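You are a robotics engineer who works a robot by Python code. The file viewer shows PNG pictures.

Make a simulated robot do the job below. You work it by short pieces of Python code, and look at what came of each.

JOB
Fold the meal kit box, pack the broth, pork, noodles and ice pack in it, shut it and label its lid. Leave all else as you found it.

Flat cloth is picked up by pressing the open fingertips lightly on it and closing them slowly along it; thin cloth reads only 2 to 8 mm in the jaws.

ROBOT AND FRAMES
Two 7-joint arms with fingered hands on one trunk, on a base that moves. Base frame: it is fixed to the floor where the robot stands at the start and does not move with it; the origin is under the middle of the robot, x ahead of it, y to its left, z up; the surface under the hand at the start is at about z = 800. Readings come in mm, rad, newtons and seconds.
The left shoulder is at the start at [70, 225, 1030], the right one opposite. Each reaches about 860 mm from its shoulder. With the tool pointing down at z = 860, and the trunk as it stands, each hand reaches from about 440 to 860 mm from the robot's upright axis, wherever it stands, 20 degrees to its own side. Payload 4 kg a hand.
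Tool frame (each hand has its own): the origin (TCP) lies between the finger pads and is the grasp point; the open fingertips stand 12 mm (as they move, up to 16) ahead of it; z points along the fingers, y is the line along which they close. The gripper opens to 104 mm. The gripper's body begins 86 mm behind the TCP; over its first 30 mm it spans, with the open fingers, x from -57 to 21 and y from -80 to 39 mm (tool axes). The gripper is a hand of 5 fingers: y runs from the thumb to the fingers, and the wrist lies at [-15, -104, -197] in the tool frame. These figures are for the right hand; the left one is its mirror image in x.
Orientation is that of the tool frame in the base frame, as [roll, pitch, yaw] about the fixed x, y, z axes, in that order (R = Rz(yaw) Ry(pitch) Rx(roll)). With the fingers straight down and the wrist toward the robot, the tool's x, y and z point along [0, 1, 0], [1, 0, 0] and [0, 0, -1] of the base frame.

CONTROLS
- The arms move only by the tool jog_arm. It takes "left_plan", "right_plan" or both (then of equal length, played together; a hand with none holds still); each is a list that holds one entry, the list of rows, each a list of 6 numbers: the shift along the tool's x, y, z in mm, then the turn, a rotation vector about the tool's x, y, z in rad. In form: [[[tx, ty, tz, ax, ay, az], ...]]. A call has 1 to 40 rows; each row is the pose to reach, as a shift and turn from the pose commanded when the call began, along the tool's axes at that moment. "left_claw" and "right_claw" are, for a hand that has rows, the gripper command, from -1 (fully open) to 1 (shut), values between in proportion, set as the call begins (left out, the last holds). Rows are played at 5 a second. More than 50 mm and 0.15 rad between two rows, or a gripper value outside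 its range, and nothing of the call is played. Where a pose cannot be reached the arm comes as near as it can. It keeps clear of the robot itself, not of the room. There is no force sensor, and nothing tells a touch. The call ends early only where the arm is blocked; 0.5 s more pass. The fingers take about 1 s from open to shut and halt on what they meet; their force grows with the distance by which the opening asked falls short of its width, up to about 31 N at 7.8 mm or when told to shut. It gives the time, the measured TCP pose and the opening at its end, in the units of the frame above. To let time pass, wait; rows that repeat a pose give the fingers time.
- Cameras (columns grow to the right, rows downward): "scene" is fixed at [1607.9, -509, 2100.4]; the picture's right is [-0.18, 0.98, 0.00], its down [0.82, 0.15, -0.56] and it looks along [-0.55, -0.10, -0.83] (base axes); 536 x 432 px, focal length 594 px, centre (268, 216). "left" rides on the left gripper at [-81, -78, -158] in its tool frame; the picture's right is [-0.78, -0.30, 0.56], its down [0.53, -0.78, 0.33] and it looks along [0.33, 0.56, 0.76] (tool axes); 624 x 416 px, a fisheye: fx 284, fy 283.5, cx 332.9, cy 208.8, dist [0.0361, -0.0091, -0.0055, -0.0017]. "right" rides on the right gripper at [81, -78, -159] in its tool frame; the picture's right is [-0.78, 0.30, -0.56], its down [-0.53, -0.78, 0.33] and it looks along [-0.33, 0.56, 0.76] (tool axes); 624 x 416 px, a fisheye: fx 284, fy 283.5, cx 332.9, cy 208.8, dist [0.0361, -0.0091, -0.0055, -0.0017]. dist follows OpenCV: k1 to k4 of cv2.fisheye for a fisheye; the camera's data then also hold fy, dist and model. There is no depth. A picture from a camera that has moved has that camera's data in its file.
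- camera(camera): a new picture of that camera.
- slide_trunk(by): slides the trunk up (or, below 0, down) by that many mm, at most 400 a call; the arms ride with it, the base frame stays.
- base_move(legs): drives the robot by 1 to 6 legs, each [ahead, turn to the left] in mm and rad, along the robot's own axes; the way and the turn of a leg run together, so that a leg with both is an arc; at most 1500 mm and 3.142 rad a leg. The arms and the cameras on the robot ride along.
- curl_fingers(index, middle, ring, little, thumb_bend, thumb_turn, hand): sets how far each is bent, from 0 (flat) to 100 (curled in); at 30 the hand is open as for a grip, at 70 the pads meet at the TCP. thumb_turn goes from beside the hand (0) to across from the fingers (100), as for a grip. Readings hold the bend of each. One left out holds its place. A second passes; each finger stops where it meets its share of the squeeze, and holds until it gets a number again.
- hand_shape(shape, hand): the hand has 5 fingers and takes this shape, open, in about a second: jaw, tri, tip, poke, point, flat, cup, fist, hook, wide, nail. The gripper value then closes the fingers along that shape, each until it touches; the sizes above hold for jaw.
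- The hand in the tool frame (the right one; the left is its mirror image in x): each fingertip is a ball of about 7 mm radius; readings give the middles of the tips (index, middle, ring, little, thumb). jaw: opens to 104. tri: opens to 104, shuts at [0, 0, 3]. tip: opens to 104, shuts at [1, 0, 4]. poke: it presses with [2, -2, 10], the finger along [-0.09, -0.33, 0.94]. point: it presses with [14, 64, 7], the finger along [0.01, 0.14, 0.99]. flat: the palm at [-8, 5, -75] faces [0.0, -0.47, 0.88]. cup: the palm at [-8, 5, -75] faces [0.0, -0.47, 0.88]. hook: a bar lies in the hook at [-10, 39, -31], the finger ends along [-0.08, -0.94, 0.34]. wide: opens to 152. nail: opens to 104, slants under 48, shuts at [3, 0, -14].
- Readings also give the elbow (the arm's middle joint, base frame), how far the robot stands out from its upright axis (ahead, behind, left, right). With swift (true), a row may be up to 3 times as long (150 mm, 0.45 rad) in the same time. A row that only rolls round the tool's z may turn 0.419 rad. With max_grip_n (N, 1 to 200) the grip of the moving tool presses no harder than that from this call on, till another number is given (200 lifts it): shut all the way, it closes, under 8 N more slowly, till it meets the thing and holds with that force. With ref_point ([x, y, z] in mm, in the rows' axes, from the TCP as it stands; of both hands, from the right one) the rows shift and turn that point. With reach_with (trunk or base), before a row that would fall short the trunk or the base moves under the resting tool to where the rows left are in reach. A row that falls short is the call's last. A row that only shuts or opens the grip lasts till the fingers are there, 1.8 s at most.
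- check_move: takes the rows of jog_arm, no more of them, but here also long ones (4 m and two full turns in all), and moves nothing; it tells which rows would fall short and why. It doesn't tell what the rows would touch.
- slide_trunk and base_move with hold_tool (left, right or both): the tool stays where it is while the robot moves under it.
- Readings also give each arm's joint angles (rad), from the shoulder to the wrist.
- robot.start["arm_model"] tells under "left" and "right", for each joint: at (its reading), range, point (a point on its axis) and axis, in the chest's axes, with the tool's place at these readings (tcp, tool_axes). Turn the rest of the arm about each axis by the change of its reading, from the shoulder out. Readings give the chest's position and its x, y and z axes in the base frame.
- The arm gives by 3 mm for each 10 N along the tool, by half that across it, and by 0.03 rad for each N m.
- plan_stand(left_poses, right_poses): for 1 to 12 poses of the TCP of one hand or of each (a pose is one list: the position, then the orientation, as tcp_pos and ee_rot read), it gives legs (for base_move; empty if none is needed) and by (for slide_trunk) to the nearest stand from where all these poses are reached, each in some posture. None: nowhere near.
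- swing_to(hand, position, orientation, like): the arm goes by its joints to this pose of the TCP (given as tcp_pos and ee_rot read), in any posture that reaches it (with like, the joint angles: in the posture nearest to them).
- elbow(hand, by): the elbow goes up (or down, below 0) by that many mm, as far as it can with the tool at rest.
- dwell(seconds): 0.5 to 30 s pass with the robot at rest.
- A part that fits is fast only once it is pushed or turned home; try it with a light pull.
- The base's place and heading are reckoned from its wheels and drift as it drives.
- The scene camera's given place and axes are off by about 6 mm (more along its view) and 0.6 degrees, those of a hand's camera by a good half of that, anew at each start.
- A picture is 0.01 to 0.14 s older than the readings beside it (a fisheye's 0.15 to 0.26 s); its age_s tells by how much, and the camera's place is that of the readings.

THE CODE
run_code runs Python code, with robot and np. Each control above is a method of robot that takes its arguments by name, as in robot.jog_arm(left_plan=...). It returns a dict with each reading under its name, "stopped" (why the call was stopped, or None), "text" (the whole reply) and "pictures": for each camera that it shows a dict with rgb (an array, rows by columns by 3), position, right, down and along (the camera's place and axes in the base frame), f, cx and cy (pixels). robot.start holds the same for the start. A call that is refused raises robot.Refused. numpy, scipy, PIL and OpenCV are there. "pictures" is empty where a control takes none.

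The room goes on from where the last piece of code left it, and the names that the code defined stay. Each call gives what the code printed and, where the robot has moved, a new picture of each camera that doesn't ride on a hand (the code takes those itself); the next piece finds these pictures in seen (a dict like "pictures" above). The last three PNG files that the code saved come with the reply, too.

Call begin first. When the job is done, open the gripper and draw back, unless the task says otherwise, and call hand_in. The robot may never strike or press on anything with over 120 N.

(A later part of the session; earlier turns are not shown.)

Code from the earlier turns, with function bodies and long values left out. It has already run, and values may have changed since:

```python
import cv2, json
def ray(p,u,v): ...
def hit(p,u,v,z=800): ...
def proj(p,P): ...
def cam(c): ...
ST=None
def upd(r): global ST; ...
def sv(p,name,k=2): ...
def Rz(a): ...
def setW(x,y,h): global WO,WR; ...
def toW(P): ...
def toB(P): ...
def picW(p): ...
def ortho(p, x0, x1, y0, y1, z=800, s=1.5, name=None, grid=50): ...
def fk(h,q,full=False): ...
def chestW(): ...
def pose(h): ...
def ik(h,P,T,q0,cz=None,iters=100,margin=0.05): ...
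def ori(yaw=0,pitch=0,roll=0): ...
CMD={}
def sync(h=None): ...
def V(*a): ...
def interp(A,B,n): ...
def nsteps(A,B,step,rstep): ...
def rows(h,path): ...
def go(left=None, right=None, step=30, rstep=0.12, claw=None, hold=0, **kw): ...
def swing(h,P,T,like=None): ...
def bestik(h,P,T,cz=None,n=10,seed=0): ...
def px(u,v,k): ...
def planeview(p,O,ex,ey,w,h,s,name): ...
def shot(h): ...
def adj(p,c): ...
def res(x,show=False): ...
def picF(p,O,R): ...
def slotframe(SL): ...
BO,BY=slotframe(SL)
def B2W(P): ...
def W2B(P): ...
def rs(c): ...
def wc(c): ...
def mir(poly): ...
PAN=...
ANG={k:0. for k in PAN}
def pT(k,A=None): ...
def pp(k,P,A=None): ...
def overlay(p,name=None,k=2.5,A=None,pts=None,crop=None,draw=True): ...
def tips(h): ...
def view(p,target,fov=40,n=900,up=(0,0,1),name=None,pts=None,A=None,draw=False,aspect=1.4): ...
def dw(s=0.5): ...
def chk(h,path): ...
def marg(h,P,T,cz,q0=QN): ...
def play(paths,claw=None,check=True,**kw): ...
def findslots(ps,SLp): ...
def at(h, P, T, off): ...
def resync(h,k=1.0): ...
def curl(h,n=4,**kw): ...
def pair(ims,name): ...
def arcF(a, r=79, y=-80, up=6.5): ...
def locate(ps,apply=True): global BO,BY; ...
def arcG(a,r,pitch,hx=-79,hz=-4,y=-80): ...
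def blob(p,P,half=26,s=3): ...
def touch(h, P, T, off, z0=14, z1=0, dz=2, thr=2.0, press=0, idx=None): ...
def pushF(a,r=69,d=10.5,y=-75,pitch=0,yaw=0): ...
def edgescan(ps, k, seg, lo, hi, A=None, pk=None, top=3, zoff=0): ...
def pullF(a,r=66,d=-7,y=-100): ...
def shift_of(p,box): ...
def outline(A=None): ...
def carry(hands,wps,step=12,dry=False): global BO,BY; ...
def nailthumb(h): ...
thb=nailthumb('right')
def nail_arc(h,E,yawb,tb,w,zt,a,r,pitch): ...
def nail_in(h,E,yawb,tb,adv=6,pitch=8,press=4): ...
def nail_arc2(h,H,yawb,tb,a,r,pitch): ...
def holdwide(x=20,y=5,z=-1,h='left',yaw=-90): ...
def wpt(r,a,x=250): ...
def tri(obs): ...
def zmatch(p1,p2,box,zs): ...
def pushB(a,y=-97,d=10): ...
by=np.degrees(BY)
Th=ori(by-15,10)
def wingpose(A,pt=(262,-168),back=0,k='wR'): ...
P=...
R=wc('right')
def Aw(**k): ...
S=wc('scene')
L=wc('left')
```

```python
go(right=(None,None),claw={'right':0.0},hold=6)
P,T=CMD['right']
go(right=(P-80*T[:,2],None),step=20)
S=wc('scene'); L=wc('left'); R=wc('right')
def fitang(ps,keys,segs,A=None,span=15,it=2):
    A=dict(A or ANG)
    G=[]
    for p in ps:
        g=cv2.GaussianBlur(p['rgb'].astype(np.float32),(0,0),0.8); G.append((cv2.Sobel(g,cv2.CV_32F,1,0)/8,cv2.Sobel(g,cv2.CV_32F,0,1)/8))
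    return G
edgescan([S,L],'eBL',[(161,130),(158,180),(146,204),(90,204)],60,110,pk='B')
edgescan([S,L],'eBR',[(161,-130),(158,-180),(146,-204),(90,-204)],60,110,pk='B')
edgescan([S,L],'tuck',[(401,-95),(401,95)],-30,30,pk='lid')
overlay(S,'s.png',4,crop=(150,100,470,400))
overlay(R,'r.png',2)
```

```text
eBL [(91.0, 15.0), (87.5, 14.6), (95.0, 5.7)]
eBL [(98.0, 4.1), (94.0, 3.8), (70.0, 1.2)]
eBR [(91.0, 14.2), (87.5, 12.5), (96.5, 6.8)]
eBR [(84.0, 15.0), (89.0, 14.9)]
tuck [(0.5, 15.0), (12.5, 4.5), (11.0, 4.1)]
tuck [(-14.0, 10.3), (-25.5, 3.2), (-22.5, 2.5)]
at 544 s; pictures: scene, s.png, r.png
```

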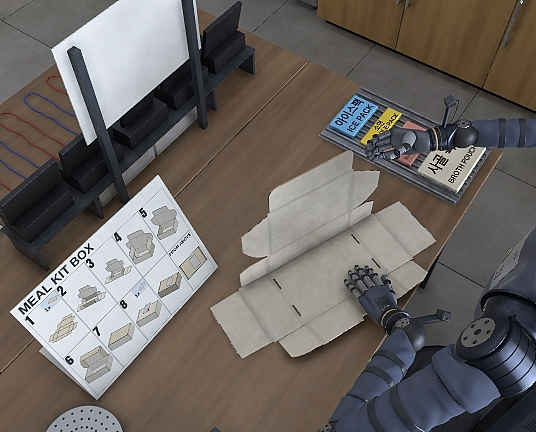

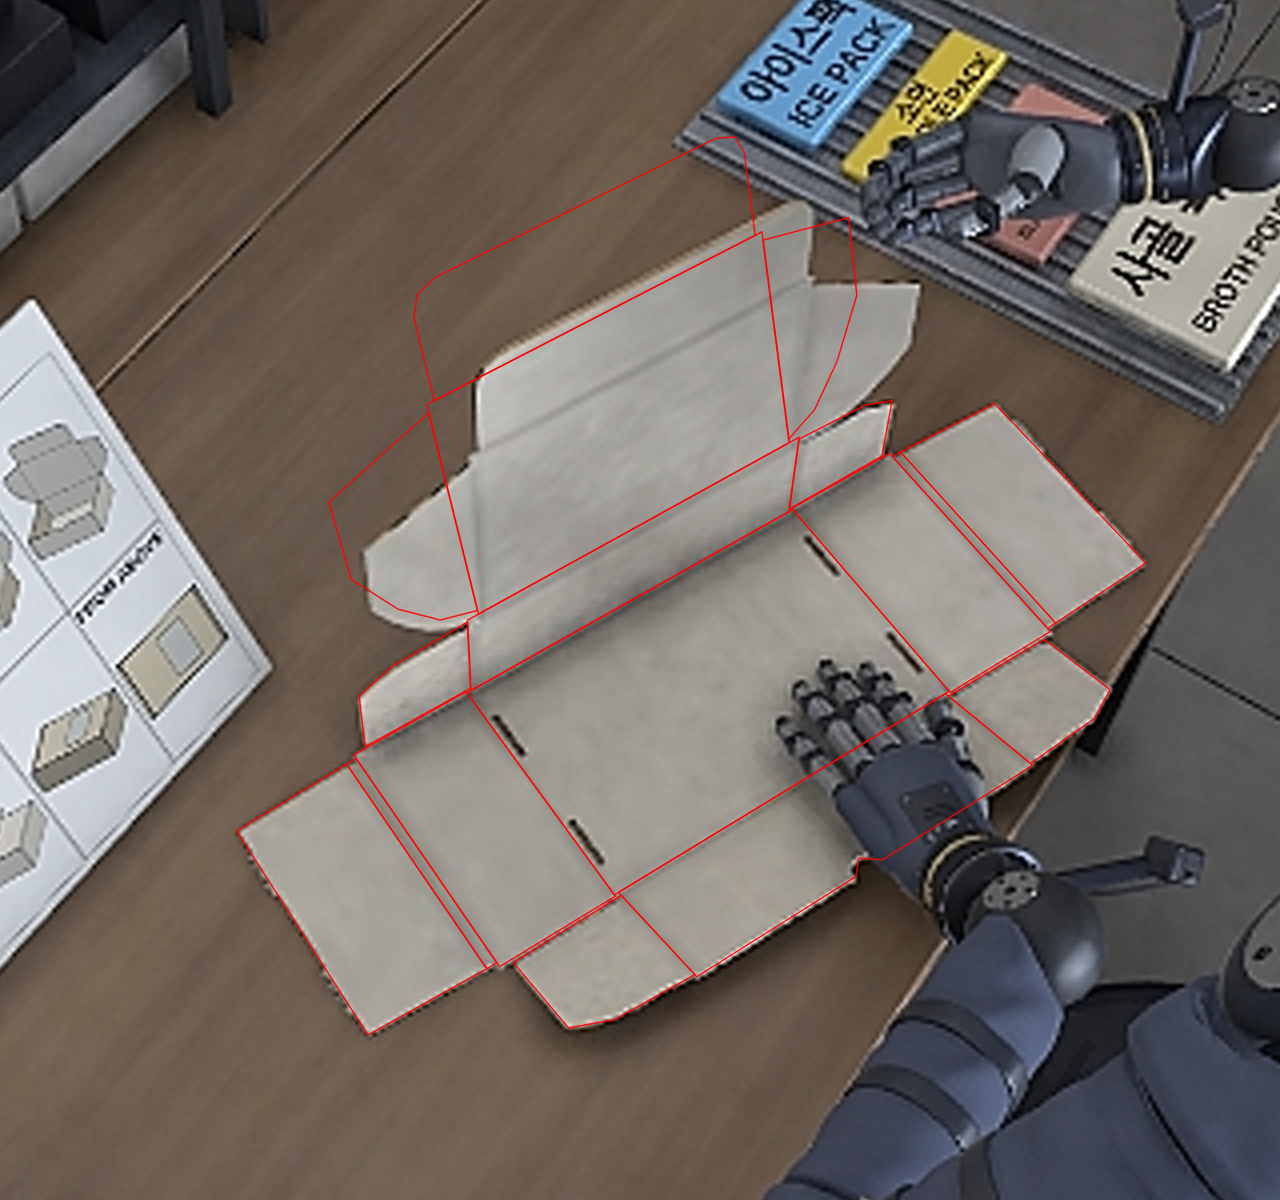

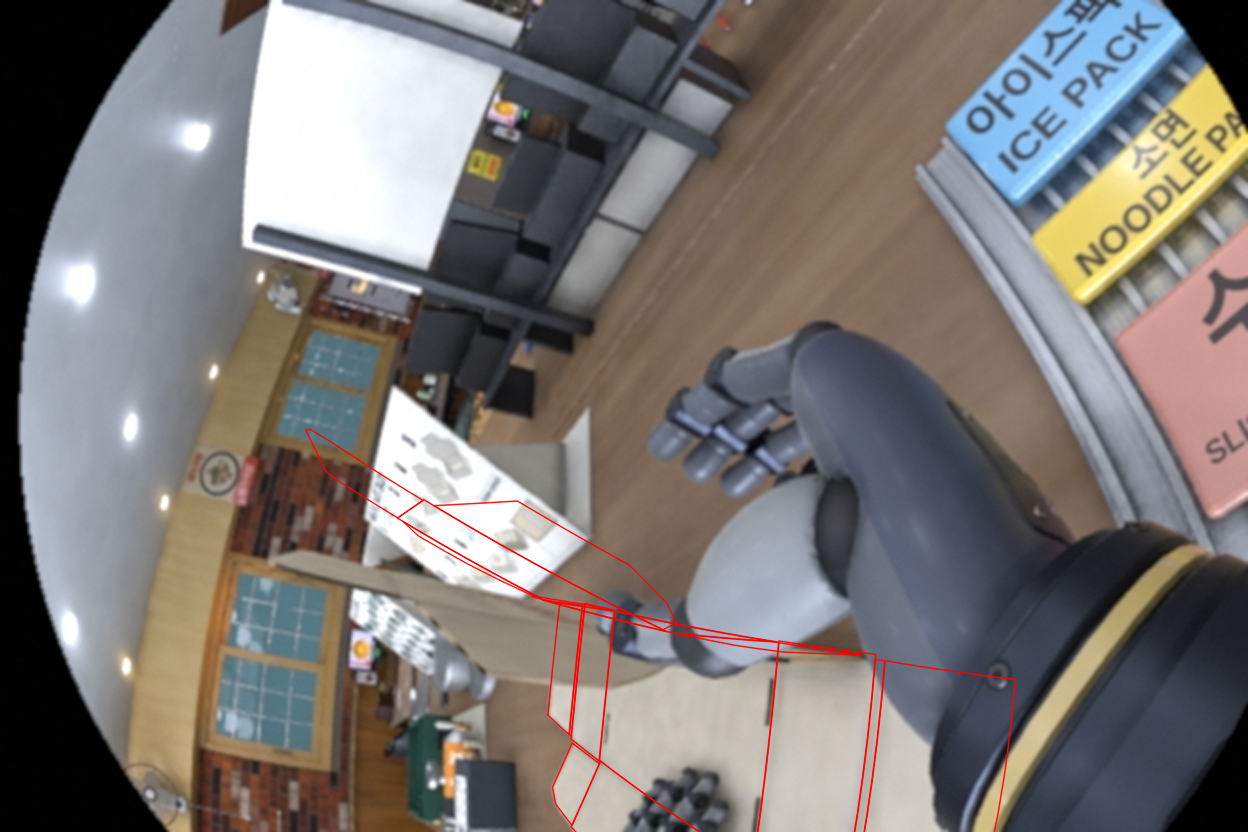

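```python
ANG.update(B=88,lid=0)
edgescan([S,R],'tuck',[(401,-95),(401,95)],-10,10,pk='lid')
edgescan([S,R],'wR',[(236,-190),(295,-190),(319,-120)],-10,50)
edgescan([S,L],'wL',[(236,190),(295,190),(319,120)],-10,50)
ANG['wR']=15
overlay(S,'s.png',4,crop=(150,100,470,400))
overlay(R,'r.png',2)
print([k for k in ST])
```

```text
tuck [(-0.5, 15.0), (7.5, 1.5), (-6.5, 1.5)]
tuck [(0.0, 14.6), (2.0, 8.3), (3.0, 8.1)]
wR [(16.5, 14.7), (-4.5, 3.3)]
wR [(18.0, 8.9), (32.5, 5.9), (39.5, 4.8)]
wL [(2.5, 15.0), (48.5, 3.3), (40.0, 3.2)]
wL [(6.0, 11.5), (10.5, 10.2), (21.5, 6.2)]
['stopped', 'text', 't', 'left_tcp_pos', 'left_ee_rot', 'left_grip_width', 'left_shape', 'left_bend', 'left_fingertips', 'left_joint angles', 'left_elbow', 'right_tcp_pos', 'right_ee_rot', 'right_grip_width', 'right_shape', 'right_bend', 'right_fingertips', 'right_joint angles', 'right_elbow', "right joints allow a turn about the tool's z of", 'trunk travel left (down, up)', 'robot x, y, heading', 'stands out', 'chest position', 'chest axes', 'pictures']
at 544 s; pictures: s.png, r.png
```

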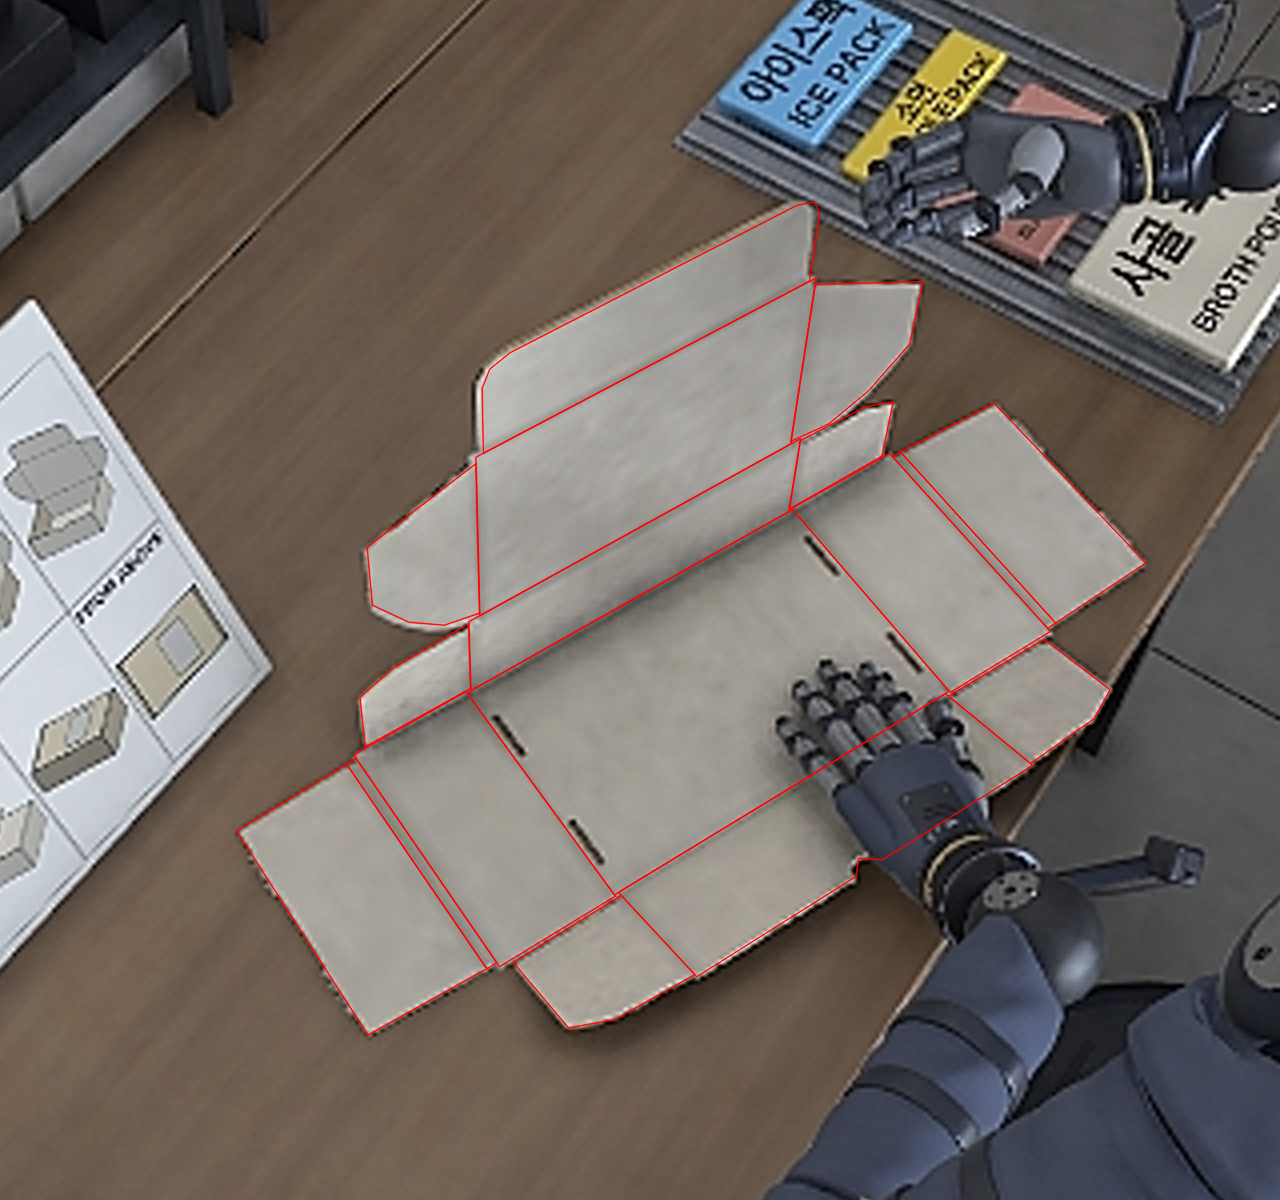

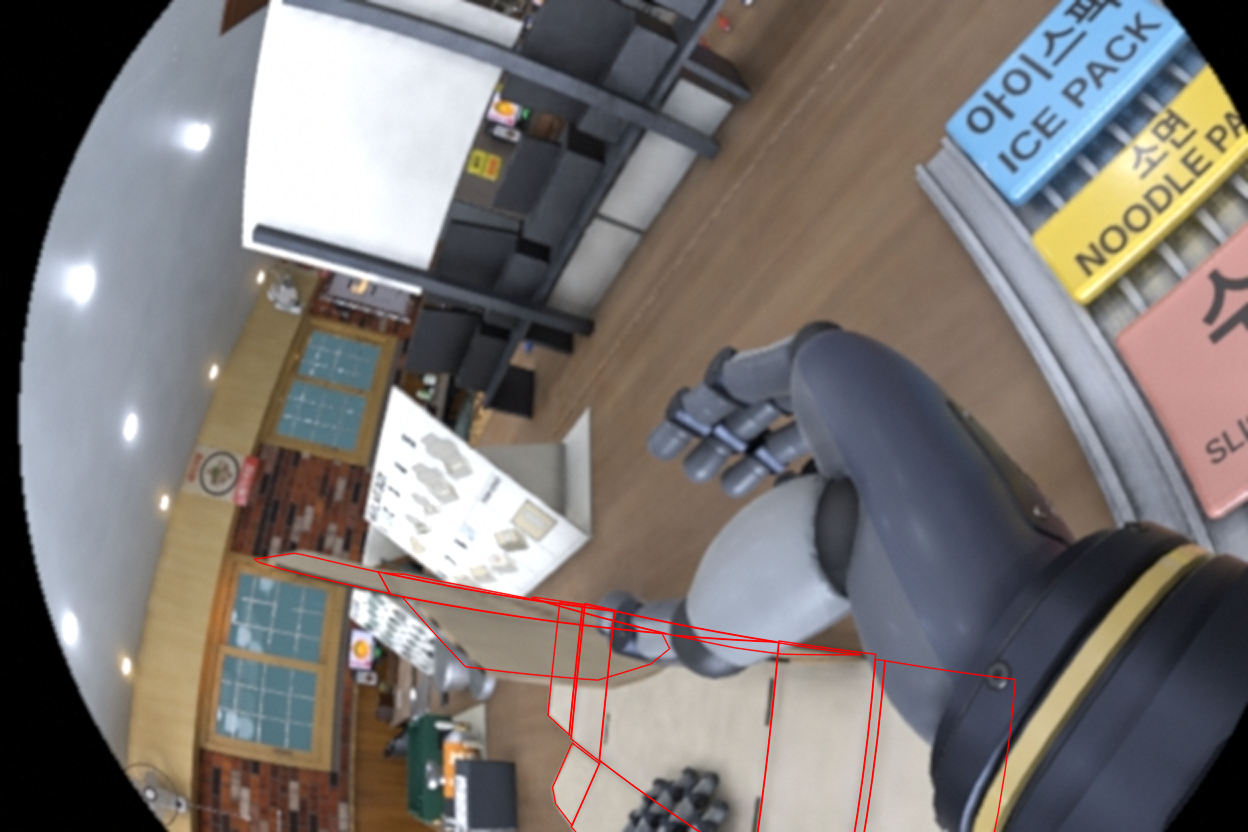

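```python
ANG.update(wR=17,wL=2)
go(right=(None,None),claw={'right':0.12},hold=5,max_grip_n=200)
ft=np.array(ST['right_fingertips']); print(ft, ST['right_grip_width'])
def twopt(pa,pb,a,b,xdir):
    # tool pose that puts tool points a,b on the line pa,pb (mid on mid), tool x nearest xdir
    def fr(d,x):
        d=d/np.linalg.norm(d); x=x-(x@d)*d; x/=np.linalg.norm(x); return np.c_[x,d,np.cross(x,d)]
    T=fr(pb-pa,np.array(xdir,float))@fr(np.array(b)-np.array(a),V(1,0,0)).T
    return ((pa+pb)/2-T@((np.array(a)+np.array(b))/2),T)
def straddle(w,g,up=0):
    A=Aw(wR=w); pi=pp('wR',[[295,-127,-7-g]],A)[0]; pt=pp('wR',[[274,-180,7+g]],A)[0]
    d=pi-pt; xd=np.cross(V(0,0,1),d)
    P,T=twopt(pt,pi,ft[4],ft[0],xd); return P+V(0,0,up),T
for w,g in ((17,8),(17,0),(-20,0)):
    P,T=straddle(w,g); print(W2B(P),marg('right',P,T,1200)[:2],np.round(W2B(P+ft@T.T)).tolist())
P,T=CMD['right']
P1,T1=straddle(17,8,70)
go(right=[(P+V(0,-30,130),None),(P1+Rz(BY)@V(0,-70,30),T1),(P1,T1)],step=25,hold=1); resync('right',0.7)
S=wc('scene'); R=wc('right')
overlay(S,'s.png',4,crop=(150,60,470,360))
overlay(R,'r.png',2,pts=tips('right')-V(0,0,70))
```

```text
[[  6.6  30.1   4.3]
 [-10.4  29.3   3.9]
 [-26.5  31.6   0.1]
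 [-43.8  32.8 -12.9]
 [  0.1 -30.9   3.2]] 45.4
[  80.1 -155.2  206.3] (np.float64(0.12824892205439387), array([ 1.2,  1. , -1.3,  2.4,  0.5, -1.2,  1.2])) [[100.0, -132.0, 212.0], [110.0, -146.0, 212.0], [120.0, -158.0, 215.0], [129.0, -174.0, 228.0], [57.0, -172.0, 193.0]]
[  80.8 -154.9  206.3] (np.float64(0.17910409419850515), array([ 1.2,  1.1, -1.3,  2.3,  0.7, -0.9,  0.9])) [[94.0, -128.0, 213.0], [107.0, -139.0, 213.0], [120.0, -148.0, 216.0], [132.0, -162.0, 228.0], [63.0, -176.0, 192.0]]
[ 104.7 -152.5  205.4] (np.float64(0.6129628538278864), array([ 1.1,  1. , -1.1,  1.9,  1.9, -0.8, -0.6])) [[99.0, -123.0, 213.0], [116.0, -124.0, 212.0], [132.0, -124.0, 216.0], [150.0, -128.0, 228.0], [103.0, -180.0, 191.0]]
at 552 s; pictures: scene, s.png, r.png
```

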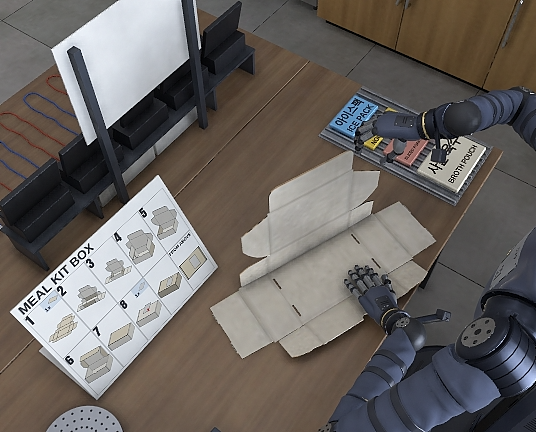

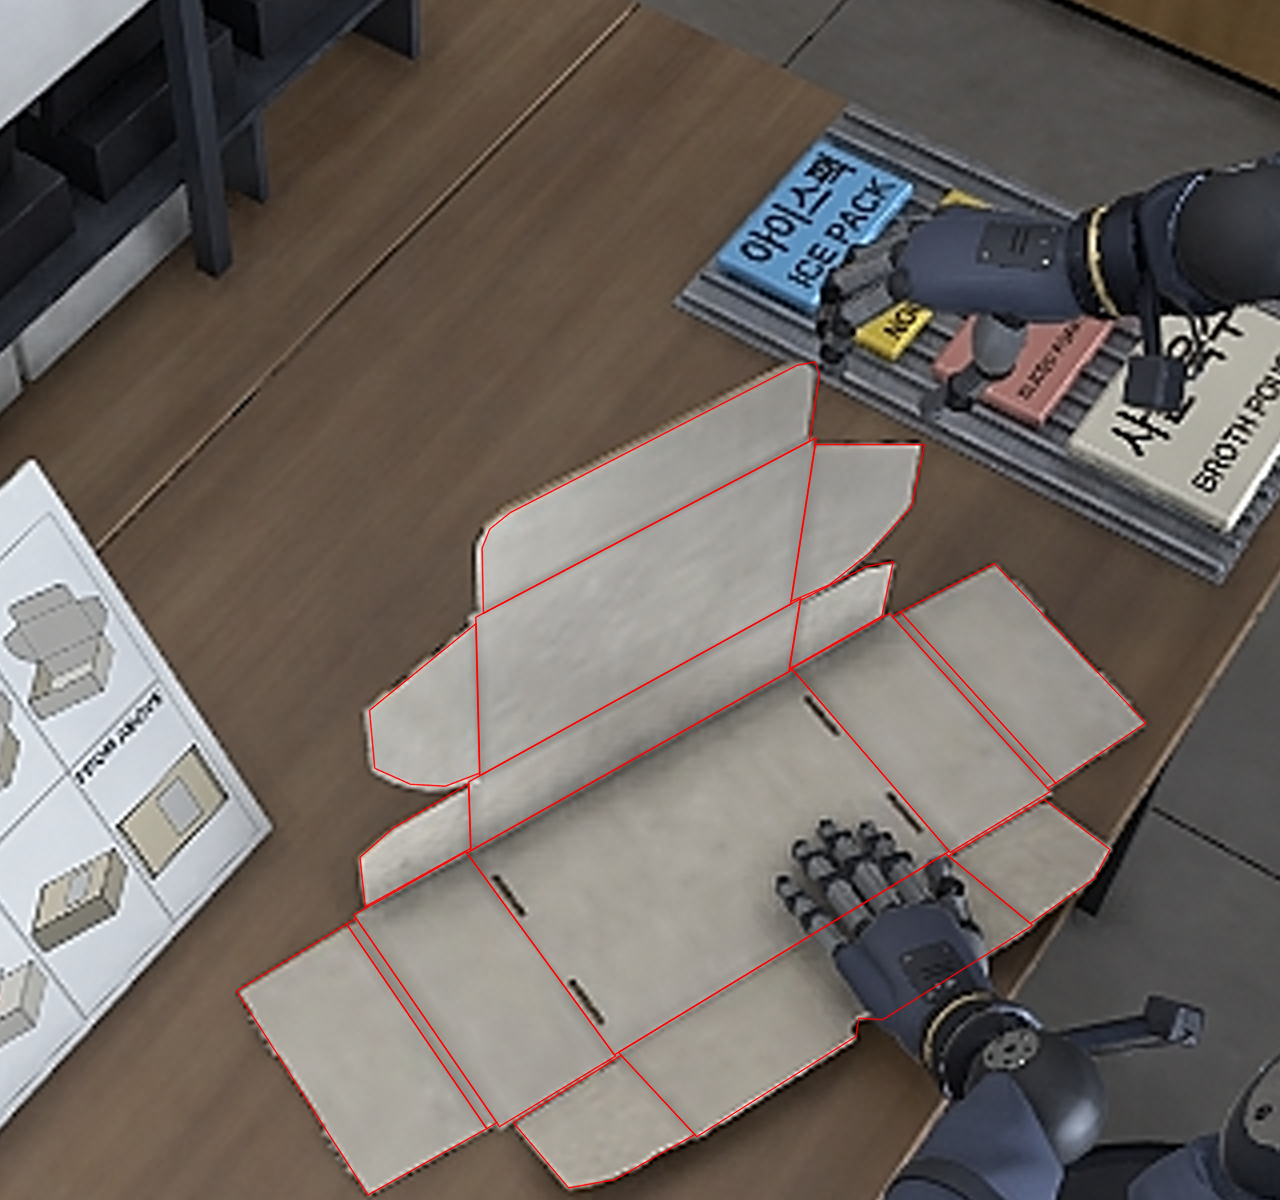

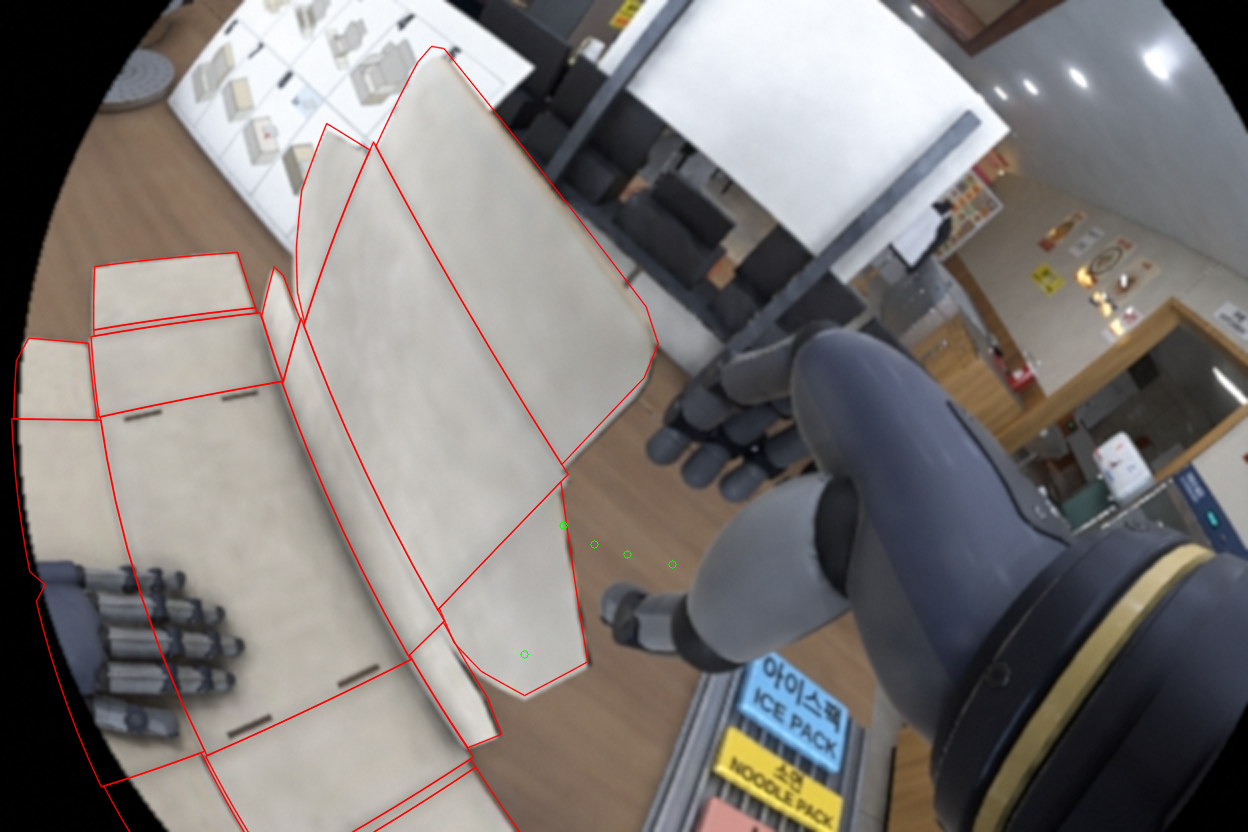

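```python
go(right=straddle(17,8,0),step=14,hold=1)
go(right=[straddle(17,0),straddle(5,0),straddle(-5,0),straddle(-16,0)],step=10,rstep=0.1,hold=2)
S=wc('scene'); R=wc('right')
overlay(R,'r.png',2,A=Aw(wR=-16))
go(right=[straddle(0,0),straddle(3,8),straddle(3,8,70)],step=14,rstep=0.1,hold=1)
S=wc('scene'); R=wc('right')
edgescan([S,R],'tuck',[(401,-95),(401,95)],75,100,pk='B')
edgescan([S,R],'wR',[(236,-190),(295,-190),(319,-120)],-20,30)
overlay(S,'s.png',4,crop=(150,60,470,360),A=Aw(wR=0))
```

```text
tuck [(88.5, 15.0), (97.5, 5.1), (96.0, 4.5)]
tuck [(88.0, 13.6), (98.5, 5.4), (84.0, 3.4)]
wR [(0.5, 14.5), (-12.0, 3.5), (-10.0, 3.3)]
wR [(1.5, 7.5), (-2.5, 5.0), (-10.0, 4.2)]
at 559 s; pictures: scene, r.png, s.png
```

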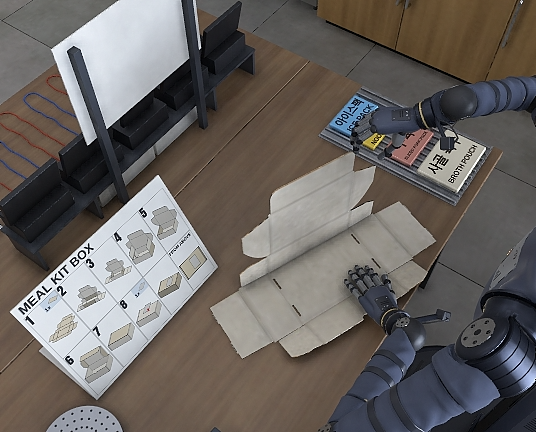

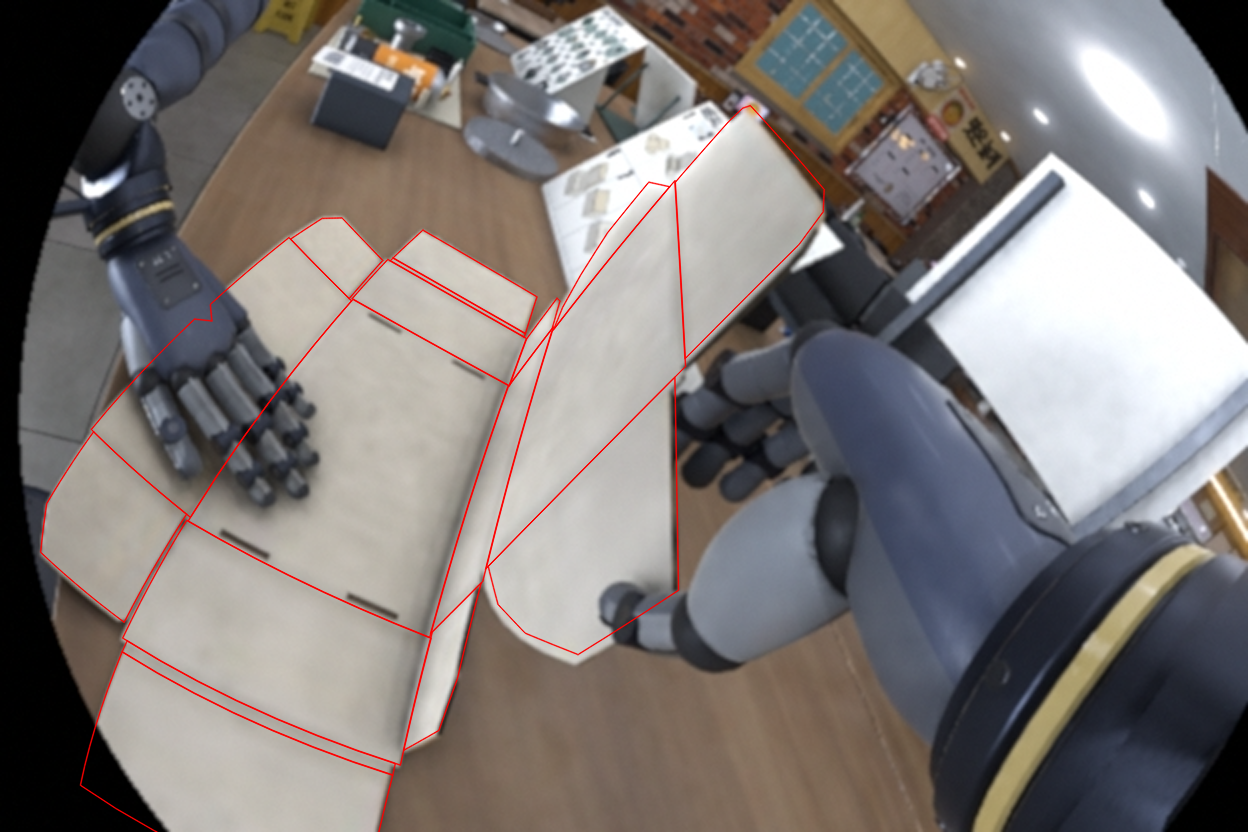

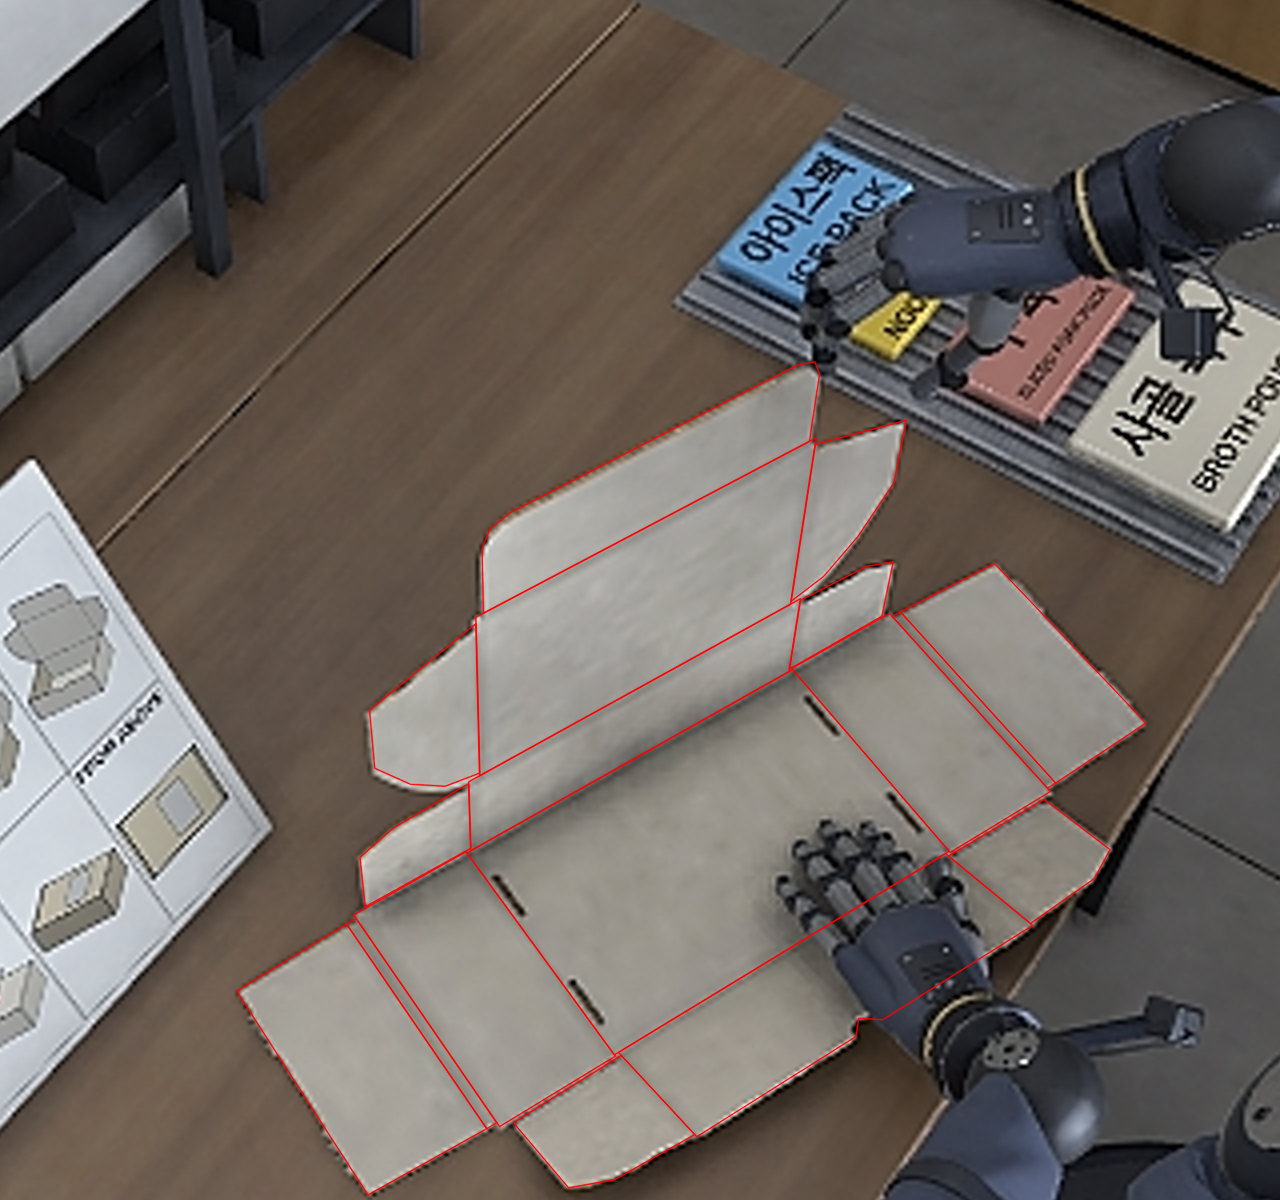

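```python
ANG.update(wR=0,wL=1,B=88.3)
def cloud(A=None,keys=None,step=8):
    out={}
    for k in (keys or PAN):
        o=np.array(PAN[k][3],np.float32); lo=o.min(0); hi=o.max(0)
        g=np.array([(x,y) for x in np.arange(lo[0],hi[0],step) for y in np.arange(lo[1],hi[1],step) if cv2.pointPolygonTest(o,(float(x),float(y)),False)>=0]).reshape(-1,2)
        e=np.vstack([np.linspace(o[i],o[(i+1)%len(o)],25) for i in range(len(o))])
        out[k]=pp(k,np.vstack([g,e]),A)
    return out
def spheres(h,P,T,ft=None,elb=None):
    s=1 if h=='right' else -1; L=[]
    ft=np.array(ST[h+'_fingertips']) if ft is None else ft
    kn=[V(8*s,32,-72),V(-11*s,35,-72),V(-30*s,32,-74),V(-47*s,24,-80),V(5*s,-42,-85)]
    for i in range(5):
        for u in (0,.25,.5,.75): L.append(('f%d'%i,ft[i]+(kn[i]-ft[i])*u,7+5*u))
    for u in (0,.33,.66,1):
        for x in (2,-17,-38): L.append(('palm',V((x*(1-.4*u)-6*u)*s,20-80*u,-85-62*u),19+6*u))
    L+=[('wrist',V(-15*s,-72,-160),38),('wrist',V(-15*s,-104,-197),45),('cam',V(84*s,-84,-168),26),('cam',V(45*s,-80,-165),12)]
    L=[(n,P+T@c,r) for n,c,r in L]
    if elb is not None:
        w=P+T@V(-15*s,-104,-197); L+=[('fore',w+(elb-w)*u,45) for u in np.linspace(.15,1,7)]
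    return L
def clear(h,P,T,A=None,keys=None,ft=None,elb=None,thr=15,cl=None):
    cl=cl or cloud(A,keys); res={}
    for n,c,r in spheres(h,P,T,ft,elb):
        for k,pts in cl.items():
            d=np.linalg.norm(pts-c,axis=1).min()-r-1.5
            if d<thr: res[(n,k)]=min(res.get((n,k),99),round(d))
    return res
print(ST['left_elbow'],toW(np.array(ST['left_elbow'])))
P,T=at('left',B2W([15,30,0]),ori(by-85,0),V(5,0,0)); print(marg('left',P,T,1200))
```

```text
[1301.4, -442.7, 1002.1] [ 299.2  447.1 1002.1]
(np.float64(0.8794413058022359), array([ 1. ,  0.6, -1.3,  1.5,  1.7, -1.1, -1.2]), array([[ 160.7,  155.2, 1200. ],
       [ 160.7,  225.2, 1200. ],
       [ 229.7,  280.6, 1155.7],
       [ 402.7,  393.8, 1050.7],
       [ 481.1,  333.4, 1029.2],
       [ 620.5,  177.7, 1002.1],
       [ 612. ,  145.7,  958.1]]))
at 559 s; pictures: none, as the robot has not moved
```

```python
by=np.degrees(BY)
FJ={'right':np.array([[6,59,3],[-11,59,4],[-28,60,0],[-43,57,-19],[0,-60,2]],float)}
FJ['left']=FJ['right']*V(-1,1,1)
clF=cloud(Aw(F=145))
for (x,y,yw,rl) in [(15,30,-90,0),(20,30,-85,0),(20,30,-85,8),(20,30,-85,-8),(25,30,-80,8),(25,30,-80,-8)]:
    P,T=at('left',B2W([x,y,5]),ori(by+yw,0,rl),(FJ['left'][0]+FJ['left'][4])/2); m,q,pts=marg('left',P,T,1200)
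    print((x,y,yw,rl),round(m,2),W2B(P+T@V(15,-104,-197)).round(),clear('left',P,T,ft=FJ['left'],elb=pts[3],cl=clF))
print(thb)
```

```text
(15, 30, -90, 0) 0.8 [ 33. 133. 204.] {('f0', 'base'): -2, ('f1', 'base'): -3, ('f2', 'base'): -1, ('f3', 'B'): 8, ('f3', 'lid'): 10, ('f4', 'base'): -1, ('palm', 'B'): 10, ('palm', 'lid'): 8, ('wrist', 'lid'): 11, ('wrist', 'wL'): 8}
(20, 30, -85, 0) 0.85 [ 29. 135. 204.] {('f0', 'base'): -3, ('f1', 'base'): -4, ('f2', 'base'): 0, ('f3', 'B'): 0, ('f3', 'lid'): 3, ('f4', 'base'): -1, ('palm', 'B'): 4, ('palm', 'lid'): 2, ('wrist', 'lid'): 15, ('wrist', 'wL'): 12}
(20, 30, -85, 8) 0.97 [  1. 132. 205.] {('f0', 'base'): -3, ('f1', 'base'): -2, ('f2', 'base'): 4, ('f3', 'B'): 7, ('f3', 'lid'): 10, ('f4', 'base'): -1, ('f4', 'F'): 15, ('palm', 'lid'): 14}
(20, 30, -85, -8) 0.71 [ 56. 137. 200.] {('f0', 'base'): -2, ('f1', 'base'): -5, ('f2', 'base'): -4, ('f2', 'B'): 8, ('f3', 'base'): 12, ('f3', 'B'): -9, ('f3', 'lid'): 4, ('f4', 'base'): -2, ('palm', 'B'): -9, ('palm', 'lid'): -9, ('palm', 'wL'): 5, ('wrist', 'lid'): -10, ('wrist', 'wL'): -15, ('wrist', 'tuck'): 13}
(25, 30, -80, 8) 0.95 [ -3. 130. 205.] {('f0', 'base'): -2, ('f1', 'base'): -2, ('f2', 'base'): 4, ('f2', 'B'): 9, ('f3', 'B'): -2, ('f3', 'lid'): 3, ('f4', 'base'): -1, ('palm', 'B'): 12, ('palm', 'lid'): 8}
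(25, 30, -80, -8) 0.76 [ 52. 140. 200.] {('f0', 'base'): -2, ('f1', 'base'): -5, ('f2', 'base'): -3, ('f2', 'B'): 1, ('f2', 'lid'): 14, ('f3', 'base'): 12, ('f3', 'B'): -8, ('f3', 'lid'): 4, ('f4', 'base'): -2, ('palm', 'B'): -14, ('palm', 'lid'): -15, ('palm', 'wL'): 2, ('wrist', 'lid'): -5, ('wrist', 'wL'): -11}
[  0.9 -26.1 -15. ]
at 559 s; pictures: none, as the robot has not moved
```

```python
P,T=CMD['left']; Pr,Tr=CMD['right']
go(left=[(P+V(0,0,25),None),(P+V(0,20,100),None)],right=(Pr+Rz(BY)@V(-120,-90,0),ori(by+30,0)),step=25)
upd(robot.hand_shape(shape='jaw',hand='left')); dw(1.2)
mj={h:(FJ[h][0]+FJ[h][4])/2 for h in FJ}
Th=ori(by-88,0,4)
go(left=[at('left',B2W([-10,20,120]),Th,mj['left']),at('left',B2W([15,20,60]),Th,mj['left']),at('left',B2W([15,20,22]),Th,mj['left'])],claw={'left':-1},step=25); resync('left',0.7)
go(left=at('left',B2W([15,20,-3]),Th,mj['left']),step=7,hold=1)
print(W2B(tips('left')))
thb=nailthumb('right')
S=wc('scene'); R=wc('right'); L=wc('left')
locate([S])
edgescan([S,L],'F',[(-163,15),(-163,120)],5,50)
overlay(S,'s.png',4,crop=(150,100,470,400))
overlay(L,'l.png',2)
```

```text
Traceback (most recent call last):
  File "code87", line 3, in <module>
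    go(left=[(P+V(0,0,25),None),(P+V(0,20,100),None)],right=(Pr+Rz(BY)@V(-120,-90,0),ori(by+30,0)),step=25)
    ~~^^^^^^^^^^^^^^^^^^^^^^^^^^^^^^^^^^^^^^^^^^^^^^^^^^^^^^^^^^^^^^^^^^^^^^^^^^^^^^^^^^^^^^^^^^^^^^^^^^^^^
  File "code9", line 53, in go
    return play(paths,claw,**kw)
  File "code21", line 7, in play
    if 'fall short' in t: raise RuntimeError(t)
                          ^^^^^^^^^^^^^^^^^^^^^
RuntimeError: right hand would fall short: row 4, 5, 6, 7, 8, 9, 10 (row 4: joint 4 at its end (1 is at the shoulder); short by 20.0 mm and 0.052 rad; the last pose is in reach with the trunk moved by -100.0 mm; with reach_with the robot looks for a place from which the rows are in reach)
left fingertips at the last pose, as now bent (base frame): [[832.0, -399.0, 899.0], [832.0, -424.0, 896.0], [850.0, -439.0, 898.0], [880.0, -449.0, 907.0], [857.0, -358.0, 914.0]]
right fingertips at the last pose, as now bent (base frame): [[691.0, -311.0, 1076.0], [675.0, -306.0, 1076.0], [659.0, -302.0, 1080.0], [644.0, -298.0, 1093.0], [705.0, -252.0, 1077.0]]
at 559 s; pictures: scene
```

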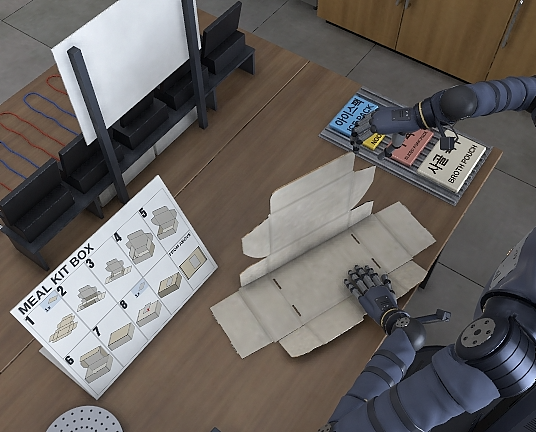

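```python
P,T=CMD['left']; Pr,Tr=CMD['right']
go(left=[(P+V(0,0,25),None),(P+V(0,20,100),None)],right=[(Pr+Rz(BY)@V(10,-110,-20),ori(by+60,0)),(B2W([-10,-290,130]),ori(by+30,0))],step=25)
upd(robot.hand_shape(shape='jaw',hand='left')); dw(1.2)
mj={h:(FJ[h][0]+FJ[h][4])/2 for h in FJ}
Th=ori(by-88,0,4)
go(left=[at('left',B2W([-10,20,120]),Th,mj['left']),at('left',B2W([15,20,60]),Th,mj['left']),at('left',B2W([15,20,22]),Th,mj['left'])],claw={'left':-1},step=25); resync('left',0.7)
go(left=at('left',B2W([15,20,-3]),Th,mj['left']),step=7,hold=1)
print(W2B(tips('left')))
thb=nailthumb('right')
S=wc('scene'); R=wc('right'); L=wc('left')
locate([S])
edgescan([S,L],'F',[(-163,15),(-163,120)],5,50)
overlay(S,'s.png',4,crop=(150,100,470,400))
overlay(L,'l.png',2)
```

```text
Traceback (most recent call last):
  File "code88", line 3, in <module>
    go(left=[(P+V(0,0,25),None),(P+V(0,20,100),None)],right=[(Pr+Rz(BY)@V(10,-110,-20),ori(by+60,0)),(B2W([-10,-290,130]),ori(by+30,0))],step=25)
    ~~^^^^^^^^^^^^^^^^^^^^^^^^^^^^^^^^^^^^^^^^^^^^^^^^^^^^^^^^^^^^^^^^^^^^^^^^^^^^^^^^^^^^^^^^^^^^^^^^^^^^^^^^^^^^^^^^^^^^^^^^^^^^^^^^^^^^^^^^^^^
  File "code9", line 53, in go
    return play(paths,claw,**kw)
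  File "code21", line 7, in play
    if 'fall short' in t: raise RuntimeError(t)
                          ^^^^^^^^^^^^^^^^^^^^^
RuntimeError: right hand would fall short: row 10, 11, 12 (row 10: joint 4 at its end (1 is at the shoulder); short by 10.0 mm and 0.035 rad; the last pose is in reach with the trunk moved by 100.0 mm; with reach_with the robot looks for a place from which the rows are in reach)
left fingertips at the last pose, as now bent (base frame): [[832.0, -399.0, 899.0], [832.0, -424.0, 896.0], [850.0, -439.0, 898.0], [880.0, -449.0, 907.0], [857.0, -358.0, 914.0]]
right fingertips at the last pose, as now bent (base frame): [[646.0, -292.0, 930.0], [630.0, -287.0, 930.0], [615.0, -282.0, 934.0], [599.0, -279.0, 947.0], [660.0, -232.0, 931.0]]
at 559 s; pictures: scene
```

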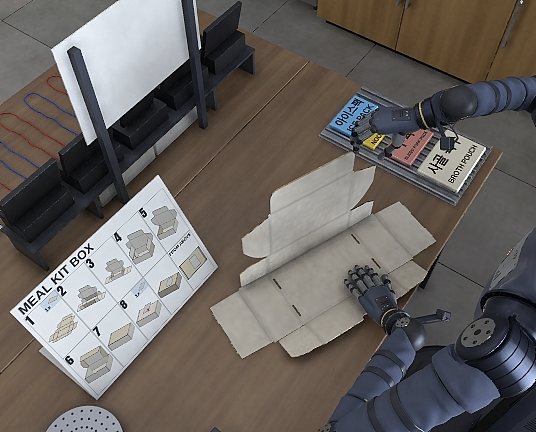

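```python
P,T=CMD['left']; Pr,Tr=CMD['right']
go(left=[(P+V(0,0,25),None),(P+V(0,20,100),None)],right=[(Pr+Rz(BY)@V(10,-110,-20),ori(by+60,0))],step=25)
upd(robot.base_move(legs=[[-100,0]])); sync()
print(ST['robot x, y, heading'],chestW()[0])
go(right=(B2W([-40,-290,120]),ori(by+30,0)),step=25)
upd(robot.hand_shape(shape='jaw',hand='left')); dw(1.2)
mj={h:(FJ[h][0]+FJ[h][4])/2 for h in FJ}
Th=ori(by-88,0,4)
go(left=[at('left',B2W([-30,20,120]),Th,mj['left'])],claw={'left':-1},step=25)
S=wc('scene'); R=wc('right'); L=wc('left')
locate([S],False); locate([R],False); locate([L],False)
overlay(S,'s.png',4,crop=(150,100,470,400))
overlay(L,'l.png',2); overlay(R,'r.png',2)
```

```text
[1050.5, 38.0, -2.063] [  -3.9    0.1 1207.9]
right err [-2.6  1.1  3.1] 0.003
left err [-3.4  0.4  1.4] 0.004
shift [-3.1 -0.1] turn -0.7 n 2 res 0.7
shift [-4.8  2.4] turn -0.52 n 3 res 1.6
shift [-4.7  3.6] turn -0.56 n 4 res 2.0
at 570 s; pictures: scene, s.png, l.png, r.png
```

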